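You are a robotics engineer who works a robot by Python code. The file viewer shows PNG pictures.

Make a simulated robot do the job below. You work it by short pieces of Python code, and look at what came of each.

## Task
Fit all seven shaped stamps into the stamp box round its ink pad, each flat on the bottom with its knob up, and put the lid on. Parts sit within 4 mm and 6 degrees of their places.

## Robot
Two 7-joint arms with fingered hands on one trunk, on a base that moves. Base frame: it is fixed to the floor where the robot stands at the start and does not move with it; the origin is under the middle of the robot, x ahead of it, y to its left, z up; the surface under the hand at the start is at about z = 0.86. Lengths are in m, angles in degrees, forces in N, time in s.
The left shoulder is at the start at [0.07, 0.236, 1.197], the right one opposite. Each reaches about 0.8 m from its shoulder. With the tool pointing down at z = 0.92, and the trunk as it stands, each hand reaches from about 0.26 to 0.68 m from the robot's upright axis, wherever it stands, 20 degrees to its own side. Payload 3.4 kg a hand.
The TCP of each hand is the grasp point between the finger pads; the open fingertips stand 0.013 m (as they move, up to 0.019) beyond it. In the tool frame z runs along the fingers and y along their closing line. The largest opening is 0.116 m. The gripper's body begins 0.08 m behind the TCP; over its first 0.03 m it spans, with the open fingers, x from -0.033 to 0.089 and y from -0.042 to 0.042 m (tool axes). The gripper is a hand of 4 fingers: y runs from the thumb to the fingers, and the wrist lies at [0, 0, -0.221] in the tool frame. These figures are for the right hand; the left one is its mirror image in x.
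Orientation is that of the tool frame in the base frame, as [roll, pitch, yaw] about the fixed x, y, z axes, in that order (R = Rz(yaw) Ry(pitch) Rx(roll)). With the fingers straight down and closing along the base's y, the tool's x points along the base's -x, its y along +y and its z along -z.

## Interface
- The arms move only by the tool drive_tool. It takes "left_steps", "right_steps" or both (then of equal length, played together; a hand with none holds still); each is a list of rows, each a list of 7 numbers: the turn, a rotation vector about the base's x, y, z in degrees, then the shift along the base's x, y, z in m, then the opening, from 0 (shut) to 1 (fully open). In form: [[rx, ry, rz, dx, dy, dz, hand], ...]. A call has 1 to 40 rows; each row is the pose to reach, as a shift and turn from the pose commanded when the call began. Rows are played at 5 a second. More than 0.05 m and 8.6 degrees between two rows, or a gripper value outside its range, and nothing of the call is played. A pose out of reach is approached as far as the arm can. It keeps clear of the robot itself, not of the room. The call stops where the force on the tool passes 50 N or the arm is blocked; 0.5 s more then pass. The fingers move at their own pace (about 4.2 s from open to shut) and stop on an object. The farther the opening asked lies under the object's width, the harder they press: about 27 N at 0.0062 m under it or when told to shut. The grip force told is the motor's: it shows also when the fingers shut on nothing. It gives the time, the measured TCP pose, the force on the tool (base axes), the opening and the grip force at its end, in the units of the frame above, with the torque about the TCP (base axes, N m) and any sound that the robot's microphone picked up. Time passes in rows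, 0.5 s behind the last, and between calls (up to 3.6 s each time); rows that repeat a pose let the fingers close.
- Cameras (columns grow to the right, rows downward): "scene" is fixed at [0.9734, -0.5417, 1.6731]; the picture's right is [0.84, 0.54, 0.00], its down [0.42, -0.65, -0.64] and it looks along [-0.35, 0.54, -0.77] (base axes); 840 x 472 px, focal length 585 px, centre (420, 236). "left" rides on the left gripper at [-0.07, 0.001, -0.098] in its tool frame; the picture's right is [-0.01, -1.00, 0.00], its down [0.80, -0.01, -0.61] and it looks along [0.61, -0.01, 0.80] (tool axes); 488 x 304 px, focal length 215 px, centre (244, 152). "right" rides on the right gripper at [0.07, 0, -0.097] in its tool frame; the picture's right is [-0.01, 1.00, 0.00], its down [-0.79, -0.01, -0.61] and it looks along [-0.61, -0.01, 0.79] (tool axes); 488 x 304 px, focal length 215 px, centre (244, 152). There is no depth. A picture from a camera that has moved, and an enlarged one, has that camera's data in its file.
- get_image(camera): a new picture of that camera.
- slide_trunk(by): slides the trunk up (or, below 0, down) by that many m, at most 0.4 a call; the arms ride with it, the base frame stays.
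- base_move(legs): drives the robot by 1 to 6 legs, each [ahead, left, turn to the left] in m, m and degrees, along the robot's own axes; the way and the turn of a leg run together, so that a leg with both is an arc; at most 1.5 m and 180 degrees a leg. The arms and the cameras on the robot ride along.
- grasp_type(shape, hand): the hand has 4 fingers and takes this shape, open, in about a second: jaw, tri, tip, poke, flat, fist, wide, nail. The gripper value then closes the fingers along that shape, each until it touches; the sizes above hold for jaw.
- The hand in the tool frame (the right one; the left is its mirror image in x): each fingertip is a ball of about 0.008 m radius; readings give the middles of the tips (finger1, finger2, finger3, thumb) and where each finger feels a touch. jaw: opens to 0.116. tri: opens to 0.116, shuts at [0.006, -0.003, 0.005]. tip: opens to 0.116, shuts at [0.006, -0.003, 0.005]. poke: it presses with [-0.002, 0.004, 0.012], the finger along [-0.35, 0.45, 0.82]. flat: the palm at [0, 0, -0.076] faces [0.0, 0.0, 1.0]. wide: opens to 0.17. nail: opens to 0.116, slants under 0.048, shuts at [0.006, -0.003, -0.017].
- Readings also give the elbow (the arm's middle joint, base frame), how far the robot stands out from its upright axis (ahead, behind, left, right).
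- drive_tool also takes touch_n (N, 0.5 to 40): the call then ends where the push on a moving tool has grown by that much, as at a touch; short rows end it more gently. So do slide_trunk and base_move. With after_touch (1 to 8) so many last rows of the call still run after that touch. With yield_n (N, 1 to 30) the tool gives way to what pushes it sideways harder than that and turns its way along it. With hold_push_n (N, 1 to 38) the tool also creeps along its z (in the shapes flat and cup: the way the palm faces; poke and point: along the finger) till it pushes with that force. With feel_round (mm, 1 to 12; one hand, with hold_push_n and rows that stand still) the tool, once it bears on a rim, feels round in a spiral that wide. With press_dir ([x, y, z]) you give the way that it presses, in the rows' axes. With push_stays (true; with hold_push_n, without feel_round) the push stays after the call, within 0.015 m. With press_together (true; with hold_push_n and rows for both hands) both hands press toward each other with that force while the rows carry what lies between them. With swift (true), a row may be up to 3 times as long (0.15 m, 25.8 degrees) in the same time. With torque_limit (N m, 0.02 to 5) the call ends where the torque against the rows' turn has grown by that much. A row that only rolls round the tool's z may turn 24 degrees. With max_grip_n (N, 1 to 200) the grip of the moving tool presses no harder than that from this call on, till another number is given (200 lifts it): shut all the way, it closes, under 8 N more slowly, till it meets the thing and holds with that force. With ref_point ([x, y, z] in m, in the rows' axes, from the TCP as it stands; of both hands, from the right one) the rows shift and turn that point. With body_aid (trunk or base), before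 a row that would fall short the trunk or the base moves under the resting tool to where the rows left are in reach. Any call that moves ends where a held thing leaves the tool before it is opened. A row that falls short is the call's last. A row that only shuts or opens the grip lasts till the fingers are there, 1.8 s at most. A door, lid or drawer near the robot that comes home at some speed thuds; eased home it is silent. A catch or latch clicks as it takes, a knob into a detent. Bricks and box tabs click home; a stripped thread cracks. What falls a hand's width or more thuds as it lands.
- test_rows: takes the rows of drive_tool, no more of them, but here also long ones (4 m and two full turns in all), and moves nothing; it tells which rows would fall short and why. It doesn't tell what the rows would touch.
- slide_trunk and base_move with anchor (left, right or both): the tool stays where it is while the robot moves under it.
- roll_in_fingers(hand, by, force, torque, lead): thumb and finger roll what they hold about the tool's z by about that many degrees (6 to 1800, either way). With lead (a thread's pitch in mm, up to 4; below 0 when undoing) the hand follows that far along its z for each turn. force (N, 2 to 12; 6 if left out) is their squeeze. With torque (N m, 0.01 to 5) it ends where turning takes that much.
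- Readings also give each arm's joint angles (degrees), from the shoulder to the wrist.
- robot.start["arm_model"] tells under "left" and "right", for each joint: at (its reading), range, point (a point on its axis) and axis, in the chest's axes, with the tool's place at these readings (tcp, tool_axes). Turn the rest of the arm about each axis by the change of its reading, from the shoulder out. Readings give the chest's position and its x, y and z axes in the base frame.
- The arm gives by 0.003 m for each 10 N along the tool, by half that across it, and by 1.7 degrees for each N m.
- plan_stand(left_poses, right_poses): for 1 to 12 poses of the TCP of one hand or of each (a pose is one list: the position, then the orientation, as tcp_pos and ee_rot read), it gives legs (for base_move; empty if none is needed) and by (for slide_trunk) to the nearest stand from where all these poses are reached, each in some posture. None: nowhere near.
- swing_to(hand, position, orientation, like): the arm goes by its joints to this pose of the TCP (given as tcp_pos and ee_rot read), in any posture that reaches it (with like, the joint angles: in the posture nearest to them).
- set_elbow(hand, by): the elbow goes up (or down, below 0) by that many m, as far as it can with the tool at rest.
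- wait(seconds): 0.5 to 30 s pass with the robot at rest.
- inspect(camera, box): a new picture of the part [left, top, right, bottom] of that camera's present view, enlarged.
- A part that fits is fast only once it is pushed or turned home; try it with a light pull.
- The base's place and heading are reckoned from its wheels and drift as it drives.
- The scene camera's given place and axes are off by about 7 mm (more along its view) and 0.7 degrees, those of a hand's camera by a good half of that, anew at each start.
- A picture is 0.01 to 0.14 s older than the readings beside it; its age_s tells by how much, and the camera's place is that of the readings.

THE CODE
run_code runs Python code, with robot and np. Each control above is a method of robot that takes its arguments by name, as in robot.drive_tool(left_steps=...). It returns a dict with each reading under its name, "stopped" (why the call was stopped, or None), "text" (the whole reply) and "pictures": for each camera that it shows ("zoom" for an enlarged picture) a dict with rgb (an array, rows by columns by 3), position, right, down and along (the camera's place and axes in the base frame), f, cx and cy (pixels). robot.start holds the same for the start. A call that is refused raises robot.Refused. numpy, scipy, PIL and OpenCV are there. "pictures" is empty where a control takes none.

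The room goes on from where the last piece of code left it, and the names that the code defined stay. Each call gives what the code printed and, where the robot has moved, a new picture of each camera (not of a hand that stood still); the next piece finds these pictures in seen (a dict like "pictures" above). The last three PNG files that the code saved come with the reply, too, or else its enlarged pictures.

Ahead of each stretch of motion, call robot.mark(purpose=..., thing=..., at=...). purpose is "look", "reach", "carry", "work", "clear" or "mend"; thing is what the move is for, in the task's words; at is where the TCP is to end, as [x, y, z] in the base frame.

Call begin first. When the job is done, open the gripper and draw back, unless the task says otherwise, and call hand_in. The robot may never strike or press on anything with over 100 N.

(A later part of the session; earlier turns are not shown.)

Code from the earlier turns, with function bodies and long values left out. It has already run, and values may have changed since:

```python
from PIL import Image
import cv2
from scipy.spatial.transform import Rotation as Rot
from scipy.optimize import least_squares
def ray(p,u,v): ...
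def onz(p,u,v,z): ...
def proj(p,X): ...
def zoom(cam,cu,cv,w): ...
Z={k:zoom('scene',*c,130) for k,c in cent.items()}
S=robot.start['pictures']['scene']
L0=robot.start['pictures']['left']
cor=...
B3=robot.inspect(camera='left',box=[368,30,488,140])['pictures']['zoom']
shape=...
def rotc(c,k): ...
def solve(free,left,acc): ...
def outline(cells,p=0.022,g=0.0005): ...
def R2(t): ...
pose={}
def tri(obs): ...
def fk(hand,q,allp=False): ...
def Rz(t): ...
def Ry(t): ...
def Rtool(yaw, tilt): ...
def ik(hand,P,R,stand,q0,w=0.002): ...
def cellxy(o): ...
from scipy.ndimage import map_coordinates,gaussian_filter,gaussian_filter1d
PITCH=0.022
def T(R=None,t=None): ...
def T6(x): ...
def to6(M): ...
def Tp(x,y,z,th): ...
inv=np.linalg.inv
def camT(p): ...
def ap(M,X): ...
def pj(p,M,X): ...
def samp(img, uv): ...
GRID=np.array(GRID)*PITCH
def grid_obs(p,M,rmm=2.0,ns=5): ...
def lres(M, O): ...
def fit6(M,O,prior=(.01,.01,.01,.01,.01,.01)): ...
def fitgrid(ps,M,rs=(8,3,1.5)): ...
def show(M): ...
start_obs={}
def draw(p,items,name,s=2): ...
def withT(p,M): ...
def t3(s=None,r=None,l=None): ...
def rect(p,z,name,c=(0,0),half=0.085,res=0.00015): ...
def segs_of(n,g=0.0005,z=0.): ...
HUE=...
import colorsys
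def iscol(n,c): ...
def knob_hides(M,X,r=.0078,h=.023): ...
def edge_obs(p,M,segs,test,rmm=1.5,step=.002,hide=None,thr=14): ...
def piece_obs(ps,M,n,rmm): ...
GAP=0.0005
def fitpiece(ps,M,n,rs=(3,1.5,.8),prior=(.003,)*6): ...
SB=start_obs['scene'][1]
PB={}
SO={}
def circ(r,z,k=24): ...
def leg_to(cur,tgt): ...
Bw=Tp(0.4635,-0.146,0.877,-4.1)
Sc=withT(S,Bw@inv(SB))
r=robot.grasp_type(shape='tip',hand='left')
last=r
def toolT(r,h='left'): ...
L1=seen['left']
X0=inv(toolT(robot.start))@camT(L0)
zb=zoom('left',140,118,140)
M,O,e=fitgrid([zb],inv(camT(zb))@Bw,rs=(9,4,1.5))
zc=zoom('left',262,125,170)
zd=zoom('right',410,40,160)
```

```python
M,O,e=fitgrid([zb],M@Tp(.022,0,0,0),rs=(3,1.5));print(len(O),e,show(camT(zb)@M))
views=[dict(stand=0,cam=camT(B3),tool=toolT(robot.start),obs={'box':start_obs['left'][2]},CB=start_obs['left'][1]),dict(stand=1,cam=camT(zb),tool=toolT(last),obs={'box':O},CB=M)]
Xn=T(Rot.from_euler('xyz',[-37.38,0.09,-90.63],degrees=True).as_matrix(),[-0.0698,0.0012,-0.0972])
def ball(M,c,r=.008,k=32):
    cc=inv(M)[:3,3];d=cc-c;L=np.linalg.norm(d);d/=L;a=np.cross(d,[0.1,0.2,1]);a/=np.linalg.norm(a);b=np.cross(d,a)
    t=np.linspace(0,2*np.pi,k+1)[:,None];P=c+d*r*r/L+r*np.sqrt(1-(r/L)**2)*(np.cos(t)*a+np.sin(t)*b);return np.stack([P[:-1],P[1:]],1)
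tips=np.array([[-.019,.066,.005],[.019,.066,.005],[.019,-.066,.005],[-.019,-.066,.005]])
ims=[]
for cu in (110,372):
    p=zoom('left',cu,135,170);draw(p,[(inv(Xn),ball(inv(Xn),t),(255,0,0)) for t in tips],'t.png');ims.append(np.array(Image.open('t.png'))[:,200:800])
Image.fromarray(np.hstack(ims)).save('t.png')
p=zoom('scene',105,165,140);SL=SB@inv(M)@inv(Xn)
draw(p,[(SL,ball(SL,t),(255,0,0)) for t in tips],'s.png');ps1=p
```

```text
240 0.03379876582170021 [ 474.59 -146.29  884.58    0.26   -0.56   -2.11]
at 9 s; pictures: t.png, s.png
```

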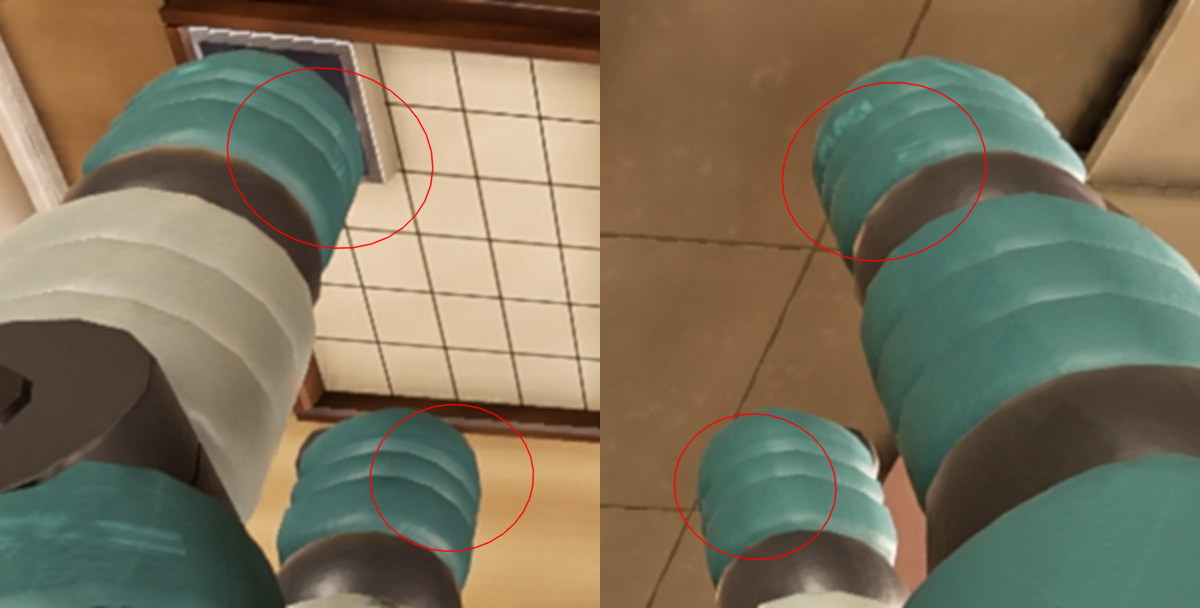

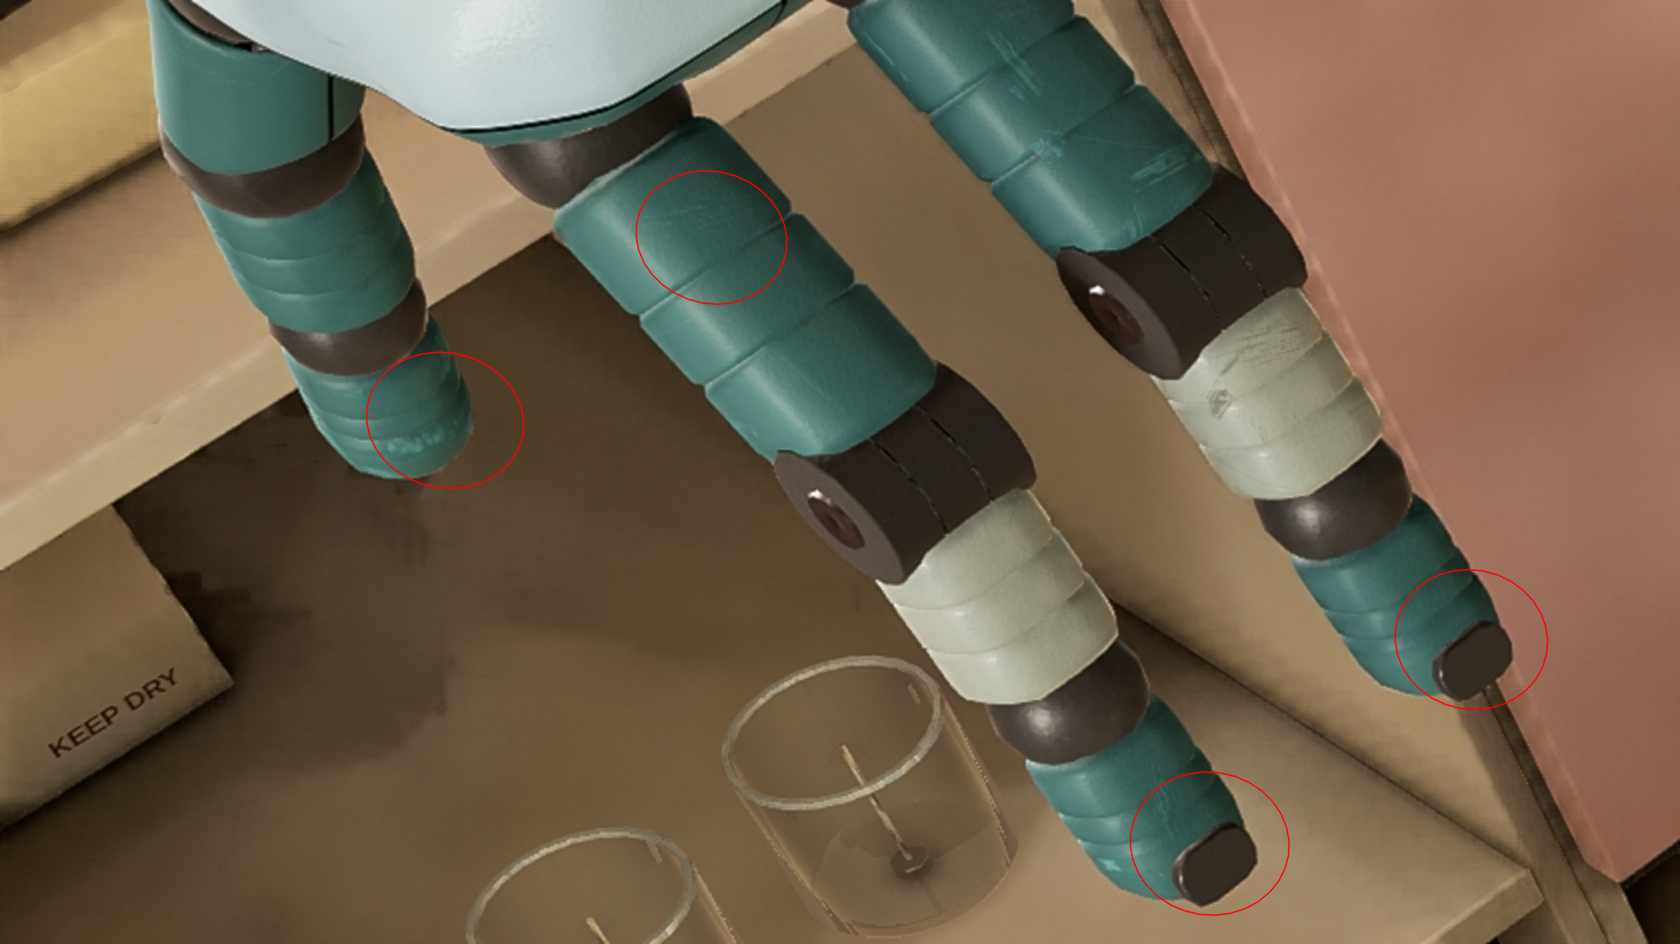

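```python
pl=zoom('left',110,135,170);pr=zoom('left',372,135,170)
CB1=M.copy()
def f(x):
    X=Xn@T6(x);Mi=inv(X);r=[]
    for p,t,uv in ((pl,tips[0],(258+200,142)),(pl,tips[1],(398+200,482)),(pr,tips[3],(918-400,150)),(pr,tips[2],(780-400,483))):
        r+=list((pj(p,Mi,t)*2-uv)/10)
    SL=SB@inv(CB1)@Mi
    for t,uv in ((tips[3],(396,412)),(tips[0],(1165,832)),(tips[1],(1428,630))): r+=list((pj(ps1,SL,t)*2-uv)/12)
    for v in views:
        r+=list(show(v['cam']@T6(x)@v['CB'])[3:5]*0+(v['cam']@T6(x)@v['CB'])[:2,2]*57.3/.07)
    return np.r_[r,x[3:]/.4]
r=least_squares(f,np.zeros(6));dX=r.x;print(dX,r.fun.round(1));X=Xn@T6(dX);print(show(X))
for v in views: print(show(v['cam']@T6(dX)@v['CB']),show(v['tool']@X@v['CB']))
Image.fromarray(np.zeros((8,8,3),np.uint8)).save('n.png')
```

```text
[0.3798 0.688  8.0259 0.2314 0.447  0.3764] [ 0.1 -0.1  0.2  0.3 -0.2 -0.2 -0.4  0.3 -0.1  0.3 -0.4  0.1 -0.2 -0.3  0.6 -0.3 -0.1  0.5  0.6  1.1  0.9]
[-64.39   0.75 -91.24 -37.15   0.67 -90.6 ]
[ 461.08 -148.52  876.15    0.02    0.04   -3.89] [ 461.96 -149.79  877.25   -0.08    0.03   -3.9 ]
[ 470.54 -142.6   876.01   -0.03   -0.01   -2.13] [ 471.43 -141.81  876.38   -0.02   -0.1    -2.12]
at 9 s; pictures: n.png
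```

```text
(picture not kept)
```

```python
Bo=Tp(.4708,-.1423,.8761,-2.13)
PIN=np.array([-.019,0,.005])
cmd=dict(T=toolT(last),g=1.0,psi=-86.7,tilt=0.)
def tool_at(P,psi,tilt=0.):
    R=Rtool(psi,tilt);return T(R,np.array(P)-R@PIN)
def row(Tt,g):
    return [*np.degrees(Rot.from_matrix(Tt[:3,:3]@cmd['T'][:3,:3].T).as_rotvec()).tolist(),*(Tt[:3,3]-cmd['T'][:3,3]).tolist(),float(g)]
def path(Tt,g=None,via=(),turn=None,v=.035,w=7.5,nmin=2,rs=(0,1),gs=(0,.7)):
    """eased rows from the commanded pose to Tt; the pinch point follows a Bezier curve with control points via"""
    T0=cmd['T'];g=cmd['g'] if g is None else g
    C=np.array([ap(T0,PIN),*via,ap(Tt,PIN)]);tt=np.linspace(0,1,200)
    from math import comb
    n=len(C)-1;Pp=sum(comb(n,i)*(tt**i*(1-tt)**(n-i))[:,None]*C[i] for i in range(n+1))
    sl=np.r_[0,np.cumsum(np.linalg.norm(np.diff(Pp,axis=0),axis=1))]+tt*1e-9
    dR=Tt[:3,:3]@T0[:3,:3].T
    y0,y1=T0[:3,1],Tt[:3,1];ya=(np.degrees(np.arctan2(y1[1],y1[0])-np.arctan2(y0[1],y0[0]))+180)%360-180
    if turn is not None: ya+=360*round((turn-ya)/360)
    rest=Rot.from_matrix((Rz(ya)@T0[:3,:3]).T@Tt[:3,:3]).as_rotvec()
    ang=np.hypot(ya,np.degrees(np.linalg.norm(rest)))
    N=int(min(40,max(nmin,np.ceil(1.25*max(sl[-1]/v,ang/w/(rs[1]-rs[0]))))))
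    vel=np.minimum(1,np.minimum((np.arange(N)+.7),(N-np.arange(N)-.3))/(.2*N));ss=np.cumsum(vel)/vel.sum()
    out=[]
    for k,s in enumerate(ss):
        P=np.array([np.interp(s*sl[-1],sl,Pp[:,i]) for i in range(3)]);a=np.clip((s-rs[0])/(rs[1]-rs[0]),0,1)
        R=Rz(ya*a)@T0[:3,:3]@Rot.from_rotvec(rest*a).as_matrix()
        out.append((T(R,P-R@PIN),cmd['g']+(g-cmd['g'])*np.clip(((k+1)/N-gs[0])/(gs[1]-gs[0]),0,1)))
    return out
def brief(r):
    print('t',r['time'],'stop',r['stopped'],'tcp',r['left_tcp_pos'],r['left_ee_rot'],'F',r['left_wrist_force'],'gap',r['left_finger_gap'],r['left_finger_force'],'q',r['left_joint angles'],'chest',r['chest position'])
    print('  tips',r['left_fingertips'],'| cmd',show(cmd['T']))
    known=('time','left_tcp','left_ee','left_wrist_force:','left_moment','left_finger_gap','left_finger_force','left_shape','left_fingertips','left_joint','left_elbow','right_','trunk','robot x','stands','chest')
    for l in r['text'].split('\n'):
        if not l.startswith(known):print('  >',l)
def test(pth): print(robot.test_rows(left_steps=[row(*q) for q in pth])['text'])
def play(pth,**kw):
    global last
    r=robot.drive_tool(left_steps=[row(*q) for q in pth],**kw);last=r
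    cmd['T'],cmd['g']=(pth[-1][0].copy() if not r['stopped'] else toolT(r)),pth[-1][1]
    brief(r);return r
Pw=Bo@PB['pink'];Tt=tool_at(Pw[:3,3]+[0,0,.055],-70)
pth=path(Tt,.24,via=[Pw[:3,3]+[-.03,-.01,.2]],nmin=16,gs=(0,.3));test(pth)
robot.mark(purpose='reach',thing='pink stamp',at=tool_at(Pw[:3,3]+[0,0,.012],-70)[:3,3].tolist())
r=play(pth)
```

```text
every row is in reach
left fingertips at the last pose, as now bent (base frame): [[0.704, -0.152, 0.933], [0.691, -0.116, 0.933], [0.567, -0.161, 0.934], [0.58, -0.197, 0.934]]
t 13.7 stop None tcp [0.6347, -0.1573, 0.94] [-179.9, 0.0, 109.9] F [0.4, -0.4, -0.5] gap 0.0278 0.0 q [86.0, 84.7, -91.7, 88.2, -90.1, 84.2, -70.0] chest [0.0954, 0.2388, 1.1966]
  tips [[-0.0193, 0.0217, 0.0051], [0.0189, 0.0221, 0.0054], [0.0189, -0.0222, 0.0047], [-0.019, -0.022, 0.0033]] | cmd [ 635.36 -157.22  938.1   180.      0.    110.  ]
  > left joints allow a turn about the tool's z of: [100.0, -240.0]
  > stops so far: 1
at 14 s; pictures: scene, left
```

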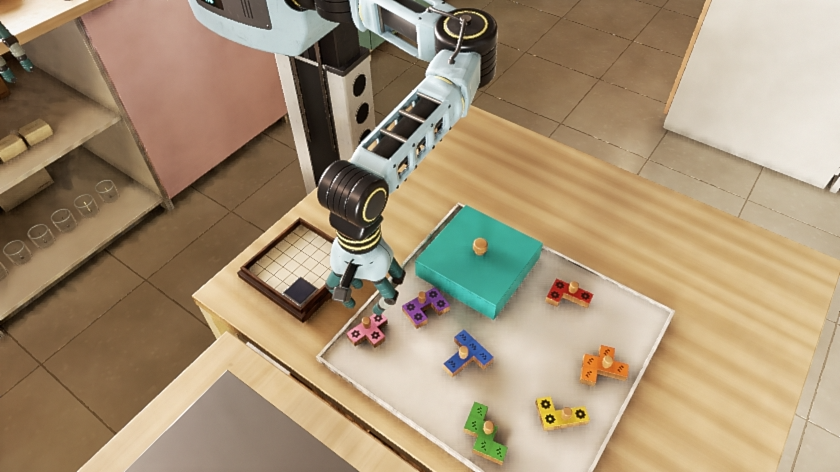

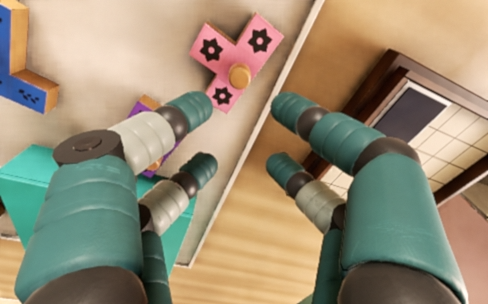

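```python
def zooms_for(cam,M,pts,wmin=82,pad=8):
    p0=L0 if cam=='left' else S;W,H=p0['cx']*2,p0['cy']*2
    uv=pj(p0,M,pts);lo=np.clip(uv.min(0)-pad,0,[W,H]);hi=np.clip(uv.max(0)+pad,0,[W,H])
    w=min(W,max(hi[0]-lo[0],(hi[1]-lo[1])*W/H,wmin));c=(lo+hi)/2
    return zoom(cam,*c,w)
def tiles_for(cam,M,pts,w=110,pad=8):
    p0=L0 if cam=='left' else S;W,H=p0['cx']*2,p0['cy']*2;h=w*H/W
    pts=pts[ap(M,pts)[:,2]>.02]
    uv=pj(p0,M,pts);lo=np.clip(uv.min(0)-pad,0,[W,H]);hi=np.clip(uv.max(0)+pad,0,[W,H])
    def cs(a,b,s):
        n=max(1,int(np.ceil((b-a-6)/(s-6))));return [(a+b)/2] if n==1 else np.linspace(a+s/2,b-s/2,n)
    return [zoom(cam,u,v,w) for u in cs(lo[0],hi[0],w) for v in cs(lo[1],hi[1],h)]
Lc=robot.get_image(camera='left')['pictures']['left'];C=camT(Lc)@T6(dX)
print(show(inv(toolT(last))@camT(Lc)), show(inv(cmd['T'])@camT(Lc)))
n='pink';M0=inv(C)@Bo@PB[n];p=zooms_for('left',M0,segs_of(n).reshape(-1,3),pad=15)
Mp,Op,e=fitpiece([p],M0,n,rs=(4,2,.8));print(len(Op),e,show(C@Mp),show(Bo@PB[n]))
draw(p,[(Mp,segs_of(n),(0,255,255)),(Mp,segs_of(n,z=-.012),(0,0,255)),(Mp,circ(.007,.017),(0,255,0)),(Mp,circ(.007,.008),(0,255,0)),(Mp,circ(.005,.0),(255,255,255)),(Mp,np.stack([Op[:,:3],Op[:,:3]+[0,0,.001]],1),(0,0,0))],'a.png',3)
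pb_=zooms_for('left',inv(C)@Bo,GRID.reshape(-1,3));Mb,Ob,e=fitgrid([pb_],inv(C)@Bo,rs=(5,2,1.5));print(len(Ob),e,show(C@Mb));print(show(inv(Mb)@Mp),show(PB[n]))
draw(pb_,[(Mb,GRID,(255,0,0))],'b.png')
q=zoom('left',35,90,82);Image.fromarray(q['rgb']).resize((976,608),Image.LANCZOS).save('c.png')
```

```text
[-68.16   0.68 -95.7  -37.41  -0.09 -90.51] [-68.01   0.08 -97.6  -37.41   0.01 -90.41]
73 0.10663193682661294 [ 642.67 -175.06  883.01   -1.66   -0.42  -14.89] [ 641.86 -175.07  878.1     0.      0.    -14.96]
84 0.009823031792194821 [ 470.14 -140.68  875.31    0.06   -0.09   -2.21]
[173.74 -27.69   7.46  -1.73  -0.35 -12.68] [172.16 -26.39   2.     0.     0.   -12.83]
at 14 s; pictures: a.png, b.png, c.png
```

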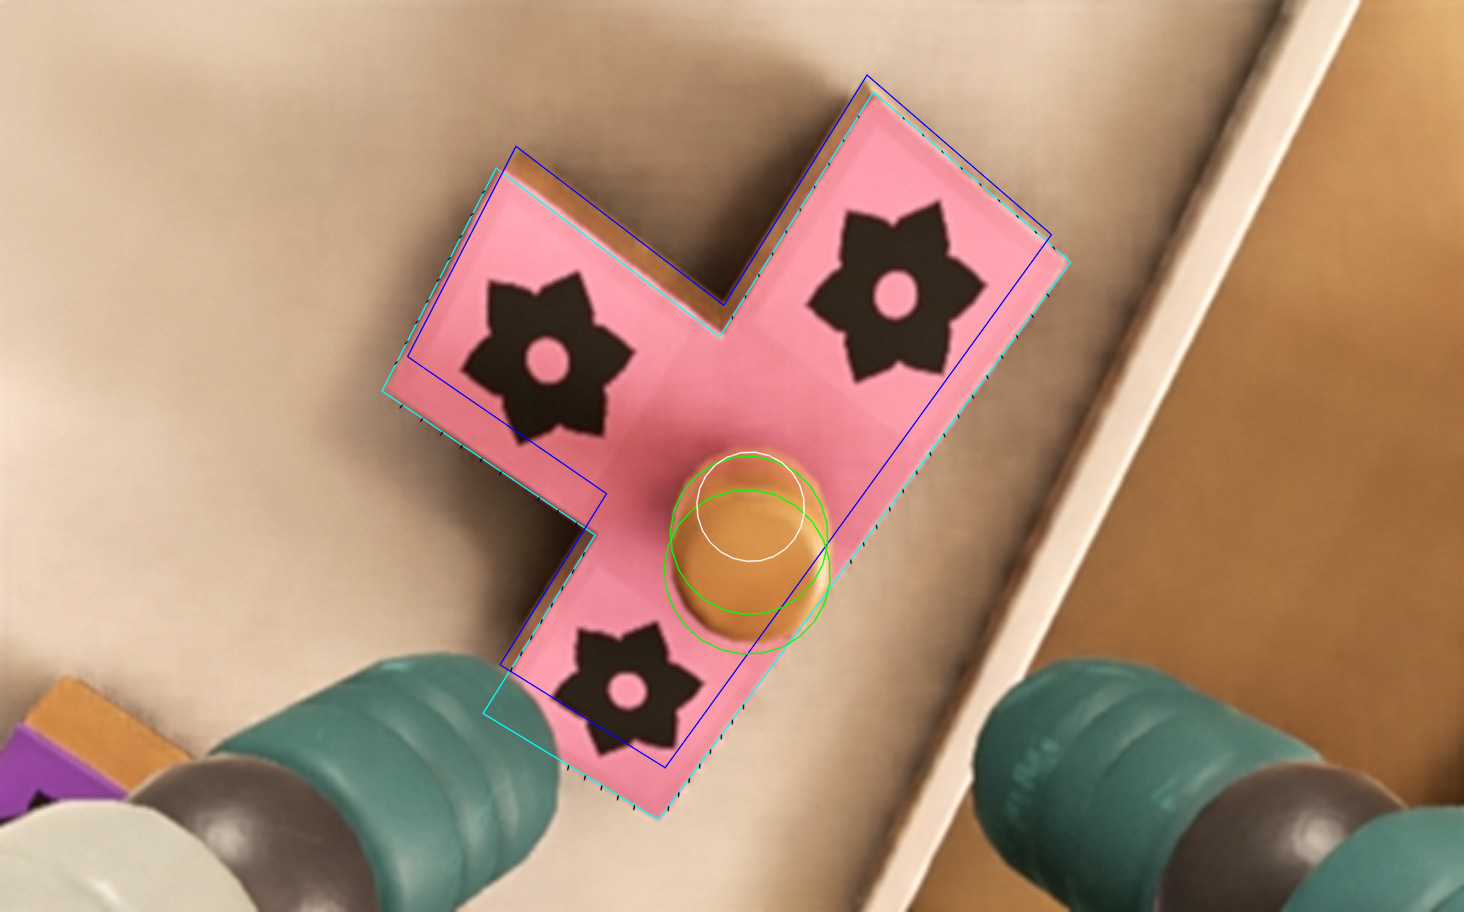

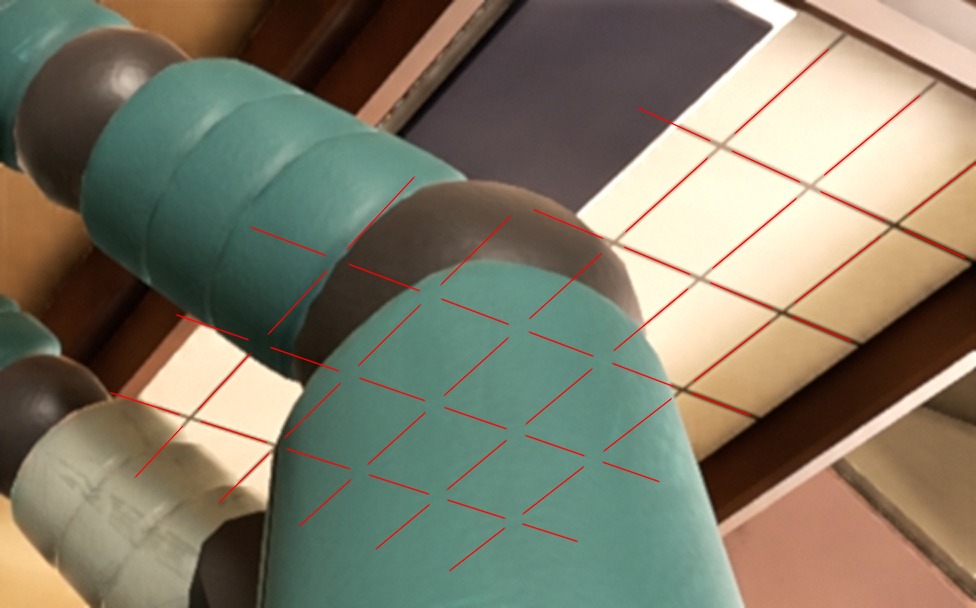

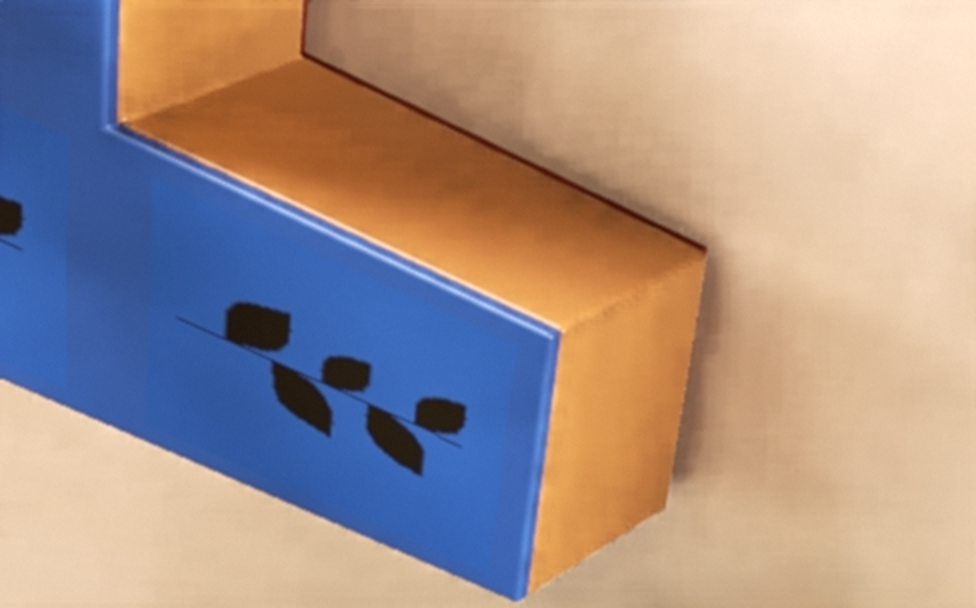

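```python
TOPT=0.0005
def adj(M,O,dg=0.,t=None):
    t=TOPT if t is None else t
    O2=O.copy();nn=np.c_[O[:,4],-O[:,3]];c=inv(M)[:3,3];v=c-O[:,:3];s=(v[:,:2]*nn).sum(1)/v[:,2]
    O2[:,:2]+=nn*dg;O2[:,2]-=np.where(s>0,t,0.)
    return O2
n='pink';Oh=piece_obs([p],Mp,n,1.2);Os=piece_obs([Z[n]],SB@PB[n],n,1.5);print(len(Oh),len(Os))
def f(x):
    P=PB[n]@T6([x[0],x[1],x[2],x[6],x[7],x[3]])
    return np.r_[lres(Mb@P,adj(Mb@P,Oh,x[4]/1000,x[5]/1000)),lres(SB@P,adj(SB@P,Os,x[8]/1000,x[5]/1000))]
r=least_squares(f,np.zeros(9),loss='soft_l1',f_scale=.05);print(r.x,r.fun.std());print(r.fun.round(2))
for n in shape:
    Os=piece_obs([Z[n]],SB@PB[n],n,1.5)
    def f(x):
        P=PB[n]@T6([x[0],x[1],x[2],0,0,x[3]]);return lres(SB@P,adj(SB@P,Os,x[4]/1000))
    r=least_squares(f,np.zeros(5),loss='soft_l1',f_scale=.05);print(n,len(Os),r.x,r.fun.std())
```

```text
85 89
[ 1.5203 -0.6666  3.5904 -0.066   0.1965  0.5721 -0.2683 -0.7601  0.2386] 0.1233606546043068
[-0.03 -0.07  0.01  0.03  0.04  0.06  0.41  0.04  0.12  0.03  0.01  0.06  0.05  0.04  0.09  0.08  0.01  0.13 -0.   -0.02 -0.07 -0.06 -0.04 -0.03 -0.01 -0.06
 -0.04 -0.08 -0.   -0.03 -0.09 -0.09 -0.21 -0.16 -0.22 -0.16 -0.11 -0.05 -0.07 -0.08 -0.21 -0.28 -0.36 -0.36 -0.43 -0.1  -0.17 -0.24  0.11  0.1   0.09  0.09
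  0.15  0.15  0.14  0.13  0.52 -0.03 -0.03  0.04  0.04  0.03  0.11  0.11  0.03  0.11  0.04  0.12  0.12  0.05  0.22  0.22  0.29  0.23  0.16  0.16 -0.04 -0.1
 -0.1  -0.1  -0.09 -0.09 -0.08 -0.08 -0.07  0.01  0.    0.06 -0.   -0.   -0.01 -0.01  0.05 -0.02 -0.12 -0.05  0.01 -0.1   0.02  0.03  0.04  0.16  0.11  0.11
  0.06 -0.06 -0.   -0.07 -0.07 -0.07 -0.02 -0.08 -0.03 -0.03 -0.25 -0.19 -0.13 -0.12 -0.18 -0.17 -0.17 -0.16 -0.22 -0.1  -0.04 -0.11 -0.12 -0.13  0.04  0.03
 -0.03  0.02  0.01  0.24  0.18 -0.06  0.07  0.08  0.14  0.09  0.21  0.1   0.16  0.07  0.   -0.01  0.05  0.04  0.03  0.08  0.07  0.06  0.01  0.02 -0.03  0.04
 -0.02 -0.01  0.    0.01  0.03  0.04 -0.02 -0.01 -0.06 -0.05 -0.04 -0.04  0.03  0.04  0.05  0.06  0.01  0.01]
pink 89 [ 1.9982 -0.9317  4.4746 -0.0564  0.1717] 0.08855904650100056
purple 110 [ 0.6608 -0.3169  1.842   0.0871  0.1691] 0.08338643368616125
blue 113 [ 0.9052 -1.2358  2.7973 -0.0471  0.0136] 0.05513024831476328
green 111 [ 0.1532 -0.8485  2.1911 -0.0181 -0.0062] 0.1562502359506426
yellow 86 [-0.7981 -0.772   2.4601 -0.1374  0.0116] 0.16435022877380143
orange 112 [-0.2679 -0.8617  1.7375  0.0631 -0.0774] 0.22111590511584253
red 92 [ 0.3192 -2.4048  3.1633 -0.0432  0.006 ] 0.142698398532735
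at 14 s; pictures: none, as the robot has not moved
```

```python
def flower(p,M,c):
    X=np.array([c[0]*PITCH,c[1]*PITCH,0.]);img=p['rgb'].astype(float);H,W=img.shape[:2]
    if ap(M,X)[2]<.02:return None
    g=np.arange(-.0052,.00521,.00008);G=X+np.stack([*np.meshgrid(g,g,indexing='ij'),np.zeros((len(g),len(g)))],-1);uv=pj(p,M,G)
    if uv.min()<1 or uv[...,0].max()>W-1 or uv[...,1].max()>H-1:return None
    a=samp(img,uv).max(-1);lo=np.percentile(a,30);hi=np.percentile(a,95);m=(a>(lo+hi)/2).astype(np.uint8)
    k,lab,st,ce=cv2.connectedComponentsWithStats(m)
    for i in range(1,k):
        x,y,w,h,ar=st[i]
        if x>0 and y>0 and x+w<len(g) and y+h<len(g) and 1100<ar<2800 and .85<w/h<1.18 and ar>.72*w*h:
            q=pj(p,M,G[lab==i].mean(0));return np.r_[X,(q[0]-p['cx'])/p['f'],(q[1]-p['cy'])/p['f']]
def flower_obs(ps,M,n):
    out=[]
    if n in('pink','purple','yellow','red'):
        for c in shape[n][1:]:
            for p in ps:
                o=flower(p,M,c)
                if o is not None: out+=[np.r_[o[:3],1,0,0,o[3:]],np.r_[o[:3],0,1,0,o[3:]]];break
    return np.array(out).reshape(-1,8)
n='pink';tl=tiles_for('left',Mp,segs_of(n).reshape(-1,3),w=84);print(len(tl))
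Fh=flower_obs([p],Mp,n);Fs=flower_obs([Z[n]],SB@PB[n],n);print(len(Fh),len(Fs))
def f(x):
    P=PB[n]@T6([x[0],x[1],x[2],0,0,x[3]]);return np.r_[lres(Mb@P,Fh),lres(SB@P,Fs)]
r=least_squares(f,np.zeros(4));print(r.x,r.fun.round(2));P=PB[n]@T6([*r.x[:3],0,0,r.x[3]]);print(show(P),show(C@Mb@P))
for MM,ps in ((Mb@P,tl),(SB@P,[Z[n]])):
    Oh=piece_obs(ps,MM,n,1.0);e=lres(MM,Oh);e1=lres(MM,adj(MM,Oh,.001,0))-e;off=-e/e1
    for A,B in segs_of(n):
        d=(B-A)/np.linalg.norm(B-A);m=(Oh[:,3:6]@d>.9)&(abs(np.cross(Oh[:,:3]-A,d)[:,2])<1e-5);v=inv(MM)[:3,3]-(A+B)/2
        print(d[:2],m.sum(),'slope',round((v[0]*d[1]-v[1]*d[0])/v[2],2),'out',np.median(off[m]).round(2),off[m].std().round(2))
Ppink=P
draw(tl[0],[(Mb@P,segs_of(n),(0,255,255))],'a.png',3)
```

```text
6
6 6
[ 1.5139 -0.6383  3.8677  0.03  ] [ 0.    0.01  0.05  0.04  0.   -0.02 -0.03 -0.    0.01 -0.   -0.03 -0.02]
[173.49 -27.35   5.87   0.     0.   -12.8 ] [ 642.44 -174.7   881.41    0.07   -0.07  -15.01]
[1. 0.] 10 slope 0.03 out 0.15 0.02
[0. 1.] 47 slope 0.09 out 0.21 0.02
[1. 0.] 25 slope 0.17 out 0.31 0.01
[0. 1.] 14 slope -0.05 out 0.2 0.01
[-1.  0.] 15 slope -0.31 out 0.15 0.05
[0. 1.] 47 slope 0.09 out 0.21 0.02
[-1.  0.] 12 slope -0.46 out -0.02 0.26
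[ 0. -1.] 50 slope -0.24 out -0.05 0.09
[1. 0.] 9 slope 0.26 out 0.4 0.03
[0. 1.] 20 slope 0.53 out 0.54 0.08
[1. 0.] 10 slope 0.29 out 0.47 0.03
[0. 1.] 9 slope 0.5 out 0.67 0.05
[-1.  0.] 10 slope -0.31 out 0.19 0.08
[0. 1.] 20 slope 0.53 out 0.54 0.08
[-1.  0.] 9 slope -0.34 out 0.03 0.04
[ 0. -1.] 22 slope -0.55 out 0.04 0.1
at 14 s; pictures: a.png
```

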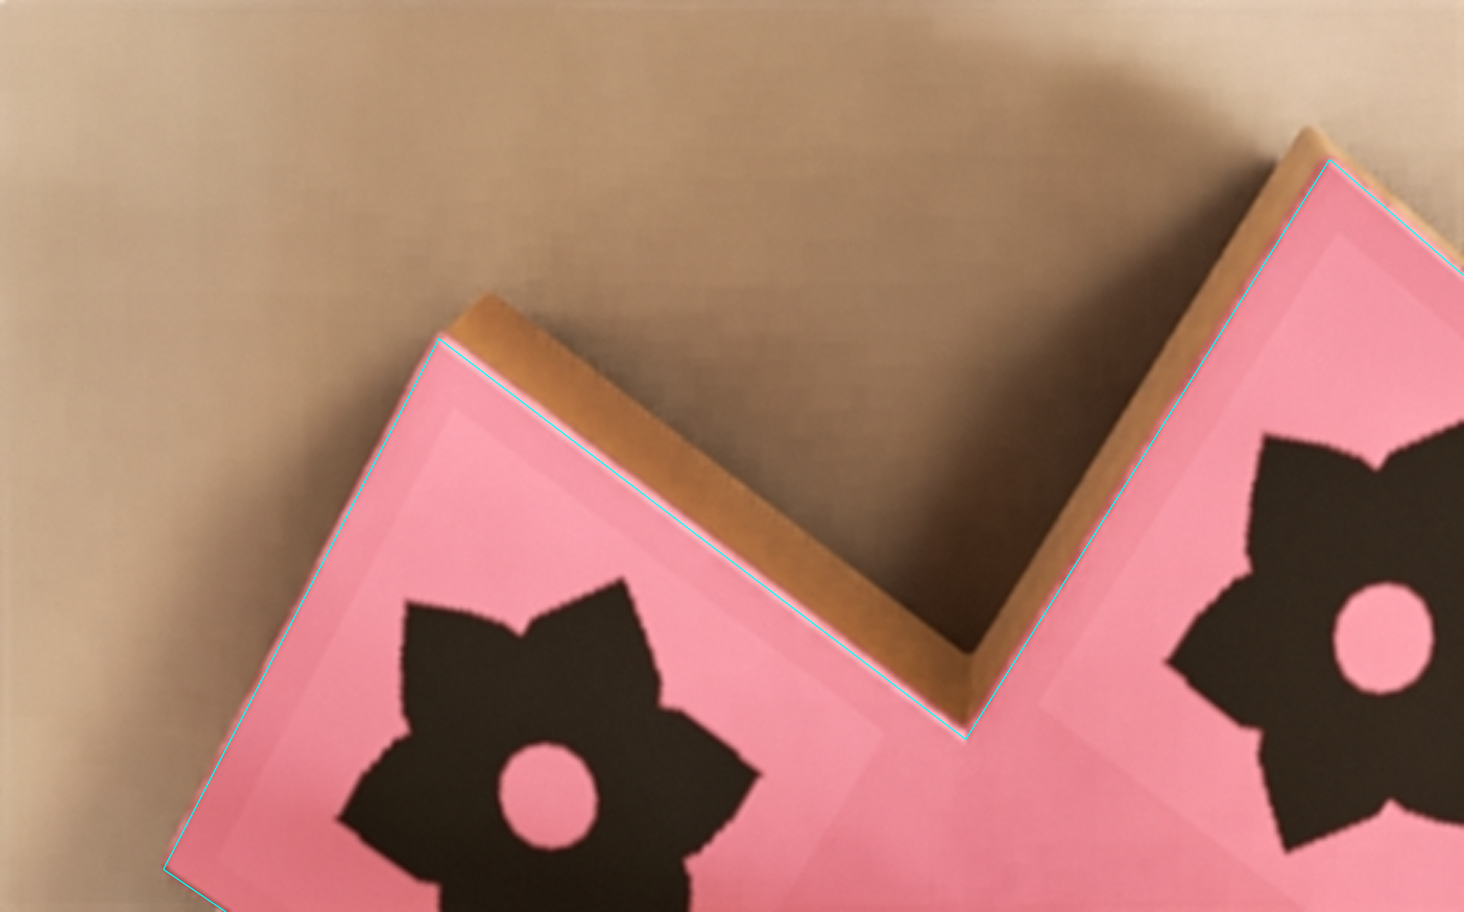

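```python
GAP=0.00035
def adj(M,O):
    O2=O.copy();nn=np.c_[O[:,4],-O[:,3]];v=inv(M)[:3,3]-O[:,:3];s=(v[:,:2]*nn).sum(1)/v[:,2]
    O2[:,2]-=np.where(s>0,.00075,.00025);return O2
Pc=cmd['T']@X@Mb@Ppink;print(show(Pc))
Tt=tool_at(Pc[:3,3]+[0,0,.0125],-70)
r=play(path(Tt,.22,v=.012))
def meas_piece(n,Mh,Ms=None,rs=(2.5,1.0),w=100):
    """edge and flower sightings of a stamp in the hand camera (Mh) and the scene camera (Ms)"""
    pts=segs_of(n).reshape(-1,3);res=[]
    for cam,M in (('left',Mh),('scene',Ms)):
        if M is None: res.append(None);continue
        big=zooms_for(cam,M,pts,wmin=82 if cam=='left' else 120,pad=14)
        pr_=(.02,.02,.02,.5,.5,.02) if cam=='left' else (.02,.02,1,2,2,.02)
        for r_ in rs:
            O=adj(M,piece_obs([big],M,n,r_))
            if len(O)>8:M=fit6(M,O,pr_)
        tl=tiles_for(cam,M,pts,w=w) if cam=='left' else [big]
        O=adj(M,piece_obs(tl,M,n,.9));F=flower_obs(tl+[big],M,n)
        O=np.vstack([O]+[F]*6)
        if len(O)>8:
            M=fit6(M,O,(.01,)*6 if cam=='left' else pr_);O=O[abs(lres(M,O))<.3]
        res.append(dict(M=M,O=O,pic=big,nf=len(F)//2,e=lres(M,O).std() if len(O) else 0))
    return res
h,s_=meas_piece('pink',inv(cmd['T']@X)@Pc)
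print(len(h['O']),h['nf'],h['e'],'in tool',show(X@h['M']),'pinch in piece',ap(inv(X@h['M']),PIN)*1000, show(cmd['T']@X@h['M']))
def tipsnow(): return np.array(last['left_fingertips'])
draw(h['pic'],[(h['M'],segs_of('pink'),(0,255,255)),(h['M'],circ(.007,.012),(0,255,0))]+[(inv(X),ball(inv(X),t),(255,0,0)) for t in tipsnow()],'a.png',2)
```

```text
[ 643.76 -176.22  880.98    0.     -0.03  -14.79]
t 15.2 stop None tcp [0.6373, -0.1572, 0.9003] [-179.9, -0.1, 109.9] F [-0.5, 0.8, -0.4] gap 0.0271 0.1 q [81.7, 83.4, -93.7, 86.3, -90.1, 77.9, -70.6] chest [0.0955, 0.2387, 1.1966]
  tips [[-0.0193, 0.0205, 0.0051], [0.0184, 0.0211, 0.005], [0.0193, -0.021, 0.0044], [-0.0184, -0.0215, 0.0042]] | cmd [ 637.27 -158.37  898.48  180.      0.    110.  ]
  > left joints allow a turn about the tool's z of: [100.0, -240.0]
  > stops so far: 1
179 3 0.04947429587534291 in tool [-20.54  -0.38  18.51 179.9    0.67 124.85] pinch in piece [-0.4118  1.4539 13.5177] [ 643.94 -177.79  879.97   -0.1    -0.67  -14.85]
at 15 s; pictures: scene, left, a.png
```

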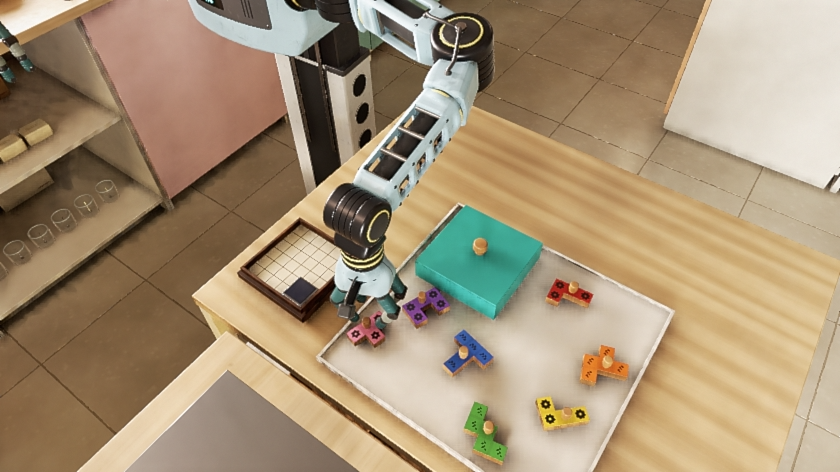

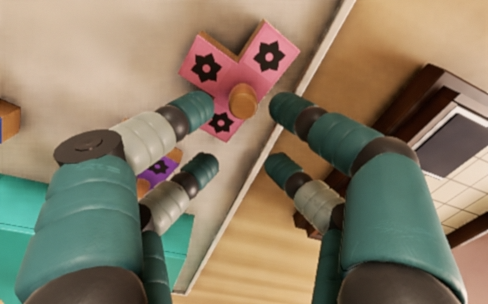

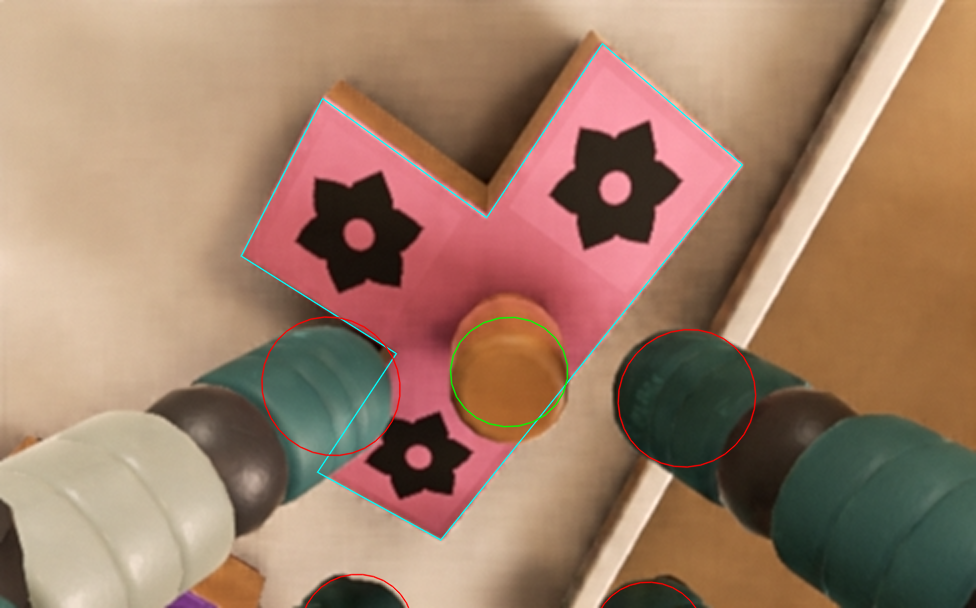

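```python
log=[]
def meas_box(M0=None,w=150,rs=(3,1.2)):
    p0=robot.get_image(camera='left')['pictures']['left'];C=camT(p0)@T6(dX)
    M0=inv(C)@Bo if M0 is None else M0
    tl=tiles_for('left',M0,GRID.reshape(-1,3),w=w)
    Mb,Ob,e=fitgrid(tl,M0,rs=rs);return Mb,Ob,e,C
def where():
    Mb,Ob,e,C=meas_box();Tv=Bo@inv(Mb)@inv(X)
    print('grid',len(Ob),round(e,3),'tool: vision',show(Tv),'cam reading',show(C@inv(X)),'reading',show(toolT(last)),'cmd',show(cmd['T']))
    log.append((Tv,C@inv(X),toolT(last),cmd['T'].copy()));return Mb
Mb=where();print('piece in tool',show(X@Mb@Ppink))
Tt=cmd['T']@T(None,[-.0014,-.0002,.0008])
r=play(path(Tt,.18,nmin=2))
Mb=where();print('piece in tool',show(X@Mb@Ppink))
h,s_=meas_piece('pink',Mb@Ppink);print(len(h['O']),h['nf'],h['e'],'in tool',show(X@h['M']))
draw(h['pic'],[(h['M'],segs_of('pink'),(0,255,255)),(h['M'],circ(.007,.012),(0,255,0))]+[(inv(X),ball(inv(X),t),(255,0,0)) for t in tipsnow()],'a.png',2)
```

```text
grid 190 0.007 tool: vision [ 636.67 -156.72  900.61 -179.97   -0.1   109.81] cam reading [ 637.54 -156.65  900.55 -180.     -0.12  109.81] reading [ 637.3 -157.2  900.3 -179.9   -0.1  109.9] cmd [ 637.27 -158.37  898.48  180.      0.    110.  ]
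piece in tool [-20.45  -0.45  18.6  179.94   0.08 124.74]
t 16.4 stop None tcp [0.6378, -0.1576, 0.8977] [-179.9, -0.1, 109.9] F [0.2, -0.1, 0.9] gap 0.0206 0.1 q [81.6, 83.2, -93.7, 85.8, -90.0, 77.8, -70.8] chest [0.0955, 0.2387, 1.1966]
  tips [[-0.0191, 0.0185, 0.0054], [0.0191, 0.0179, 0.0042], [0.0192, -0.0183, 0.0052], [-0.0195, -0.0183, 0.0055]] | cmd [ 637.56 -159.75  897.68  180.      0.    110.  ]
  > left joints allow a turn about the tool's z of: [100.0, -240.0]
  > stops so far: 1
grid 202 0.007 tool: vision [ 637.55 -157.86  899.6  -179.97   -0.04  109.83] cam reading [ 637.39 -158.45  898.5   179.94   -0.09  109.78] reading [ 637.8 -157.6  897.7 -179.9   -0.1  109.9] cmd [ 637.56 -159.75  897.68  180.      0.    110.  ]
piece in tool [-19.06  -0.9   17.62 179.98   0.05 124.76]
174 3 0.05271943263544189 in tool [-20.09  -1.17  17.54 179.91   0.52 125.25]
at 16 s; pictures: scene, left, a.png
```

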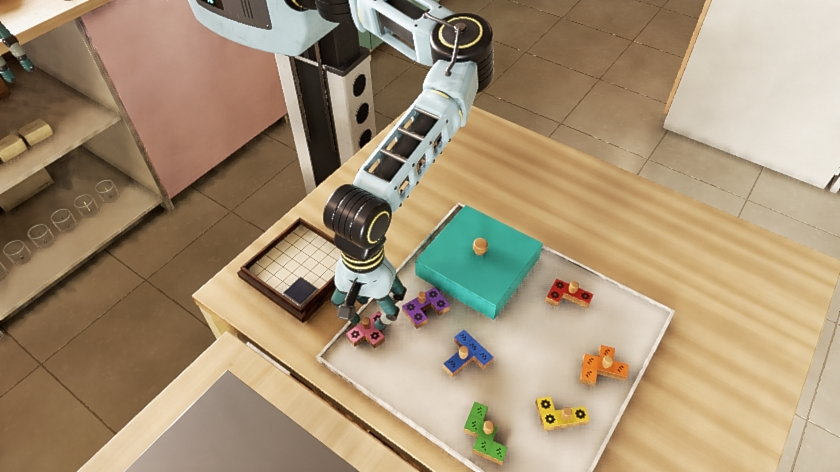

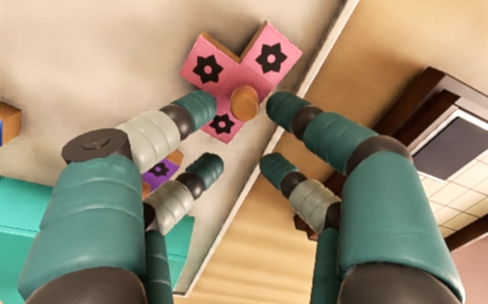

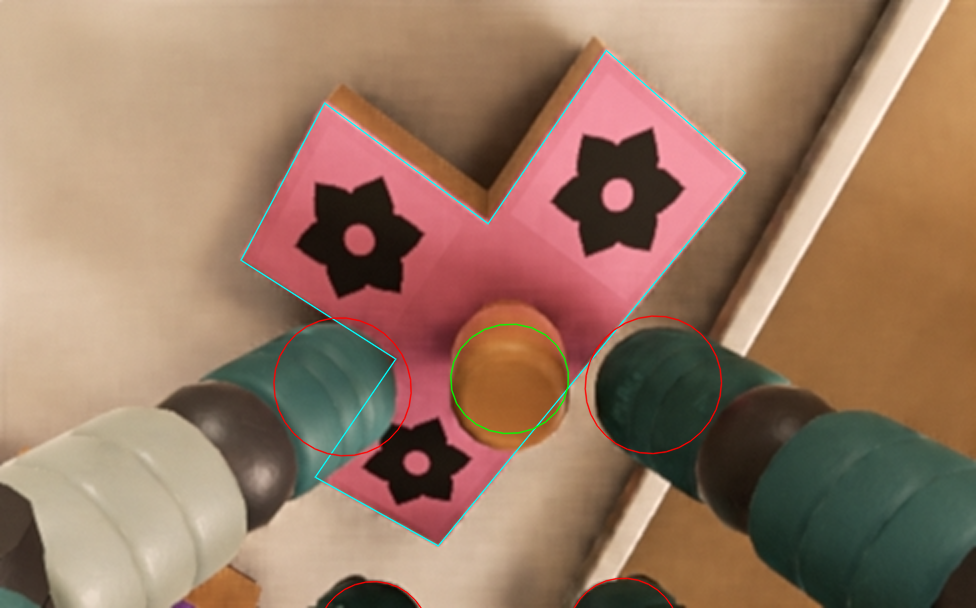

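```python
h,s_=meas_piece('pink',h['M'],SB@Ppink)
print(show(inv(SB)@s_['M']),s_['nf'],show(Ppink),show(inv(Mb)@h['M']))
print(lres(SB@Ppink,flower_obs([s_['pic']],s_['M'],'pink')))
SL=SB@inv(Mb)@inv(X)
p=zoom('scene',368,320,80)
draw(p,[(SB@Ppink,segs_of('pink'),(0,255,255))]+[(SL,ball(SL,t),(255,0,0)) for t in tipsnow()],'a.png',2)
print(last['text'])
```

```text
[173.52 -28.28   5.92  -0.1   -0.02 -13.39] 2 [173.49 -27.35   5.87   0.     0.   -12.8 ] [173.63 -28.4    5.95  -0.06  -0.44 -13.29]
[-0.8434  0.0569 -0.9825 -0.0858]
time: 16.4
left_tcp_pos: [0.6378, -0.1576, 0.8977]
left_ee_rot: [-179.9, -0.1, 109.9]
left_wrist_force: [0.2, -0.1, 0.9]
left_moment: [-0.02, 0.0, 0.03]
left_finger_gap: 0.0206
left_finger_force: 0.1
left_shape: tip
left_fingertips: [[-0.0191, 0.0185, 0.0054], [0.0191, 0.0179, 0.0042], [0.0192, -0.0183, 0.0052], [-0.0195, -0.0183, 0.0055]]
left_joint angles: [81.6, 83.2, -93.7, 85.8, -90.0, 77.8, -70.8]
left_elbow: [0.606, 0.1394, 1.1873]
right_tcp_pos: [-0.1513, -0.2096, 1.0912]
right_ee_rot: [-180.0, -0.1, 93.3]
right_wrist_force: [0.7, -0.3, -0.8]
right_moment: [0.0, 0.01, 0.0]
right_finger_gap: 0.116
right_finger_force: 0.0
right_shape: jaw
right_fingertips: [[0.0196, 0.0657, 0.0052], [-0.0184, 0.0661, 0.0058], [-0.0189, -0.0665, 0.0054], [0.0187, -0.0654, 0.0051]]
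right_joint angles: [79.2, 59.3, -55.9, 108.8, -87.2, 115.2, 138.5]
right_elbow: [-0.349, -0.0146, 1.1849]
left joints allow a turn about the tool's z of: [100.0, -240.0]
trunk travel left (down, up): [-0.703, 0.237]
robot x, y, heading: [0.0951, 0.241, -86.6]
stands out: [0.525, 0.263, 0.581, 0.533]
chest position: [0.0955, 0.2387, 1.1966]
chest axes: [[0.0581, -0.9983, -0.0023], [0.9983, 0.0581, -0.0007], [0.0008, -0.0023, 1.0]]
stops so far: 1
at 16 s; pictures: a.png
```

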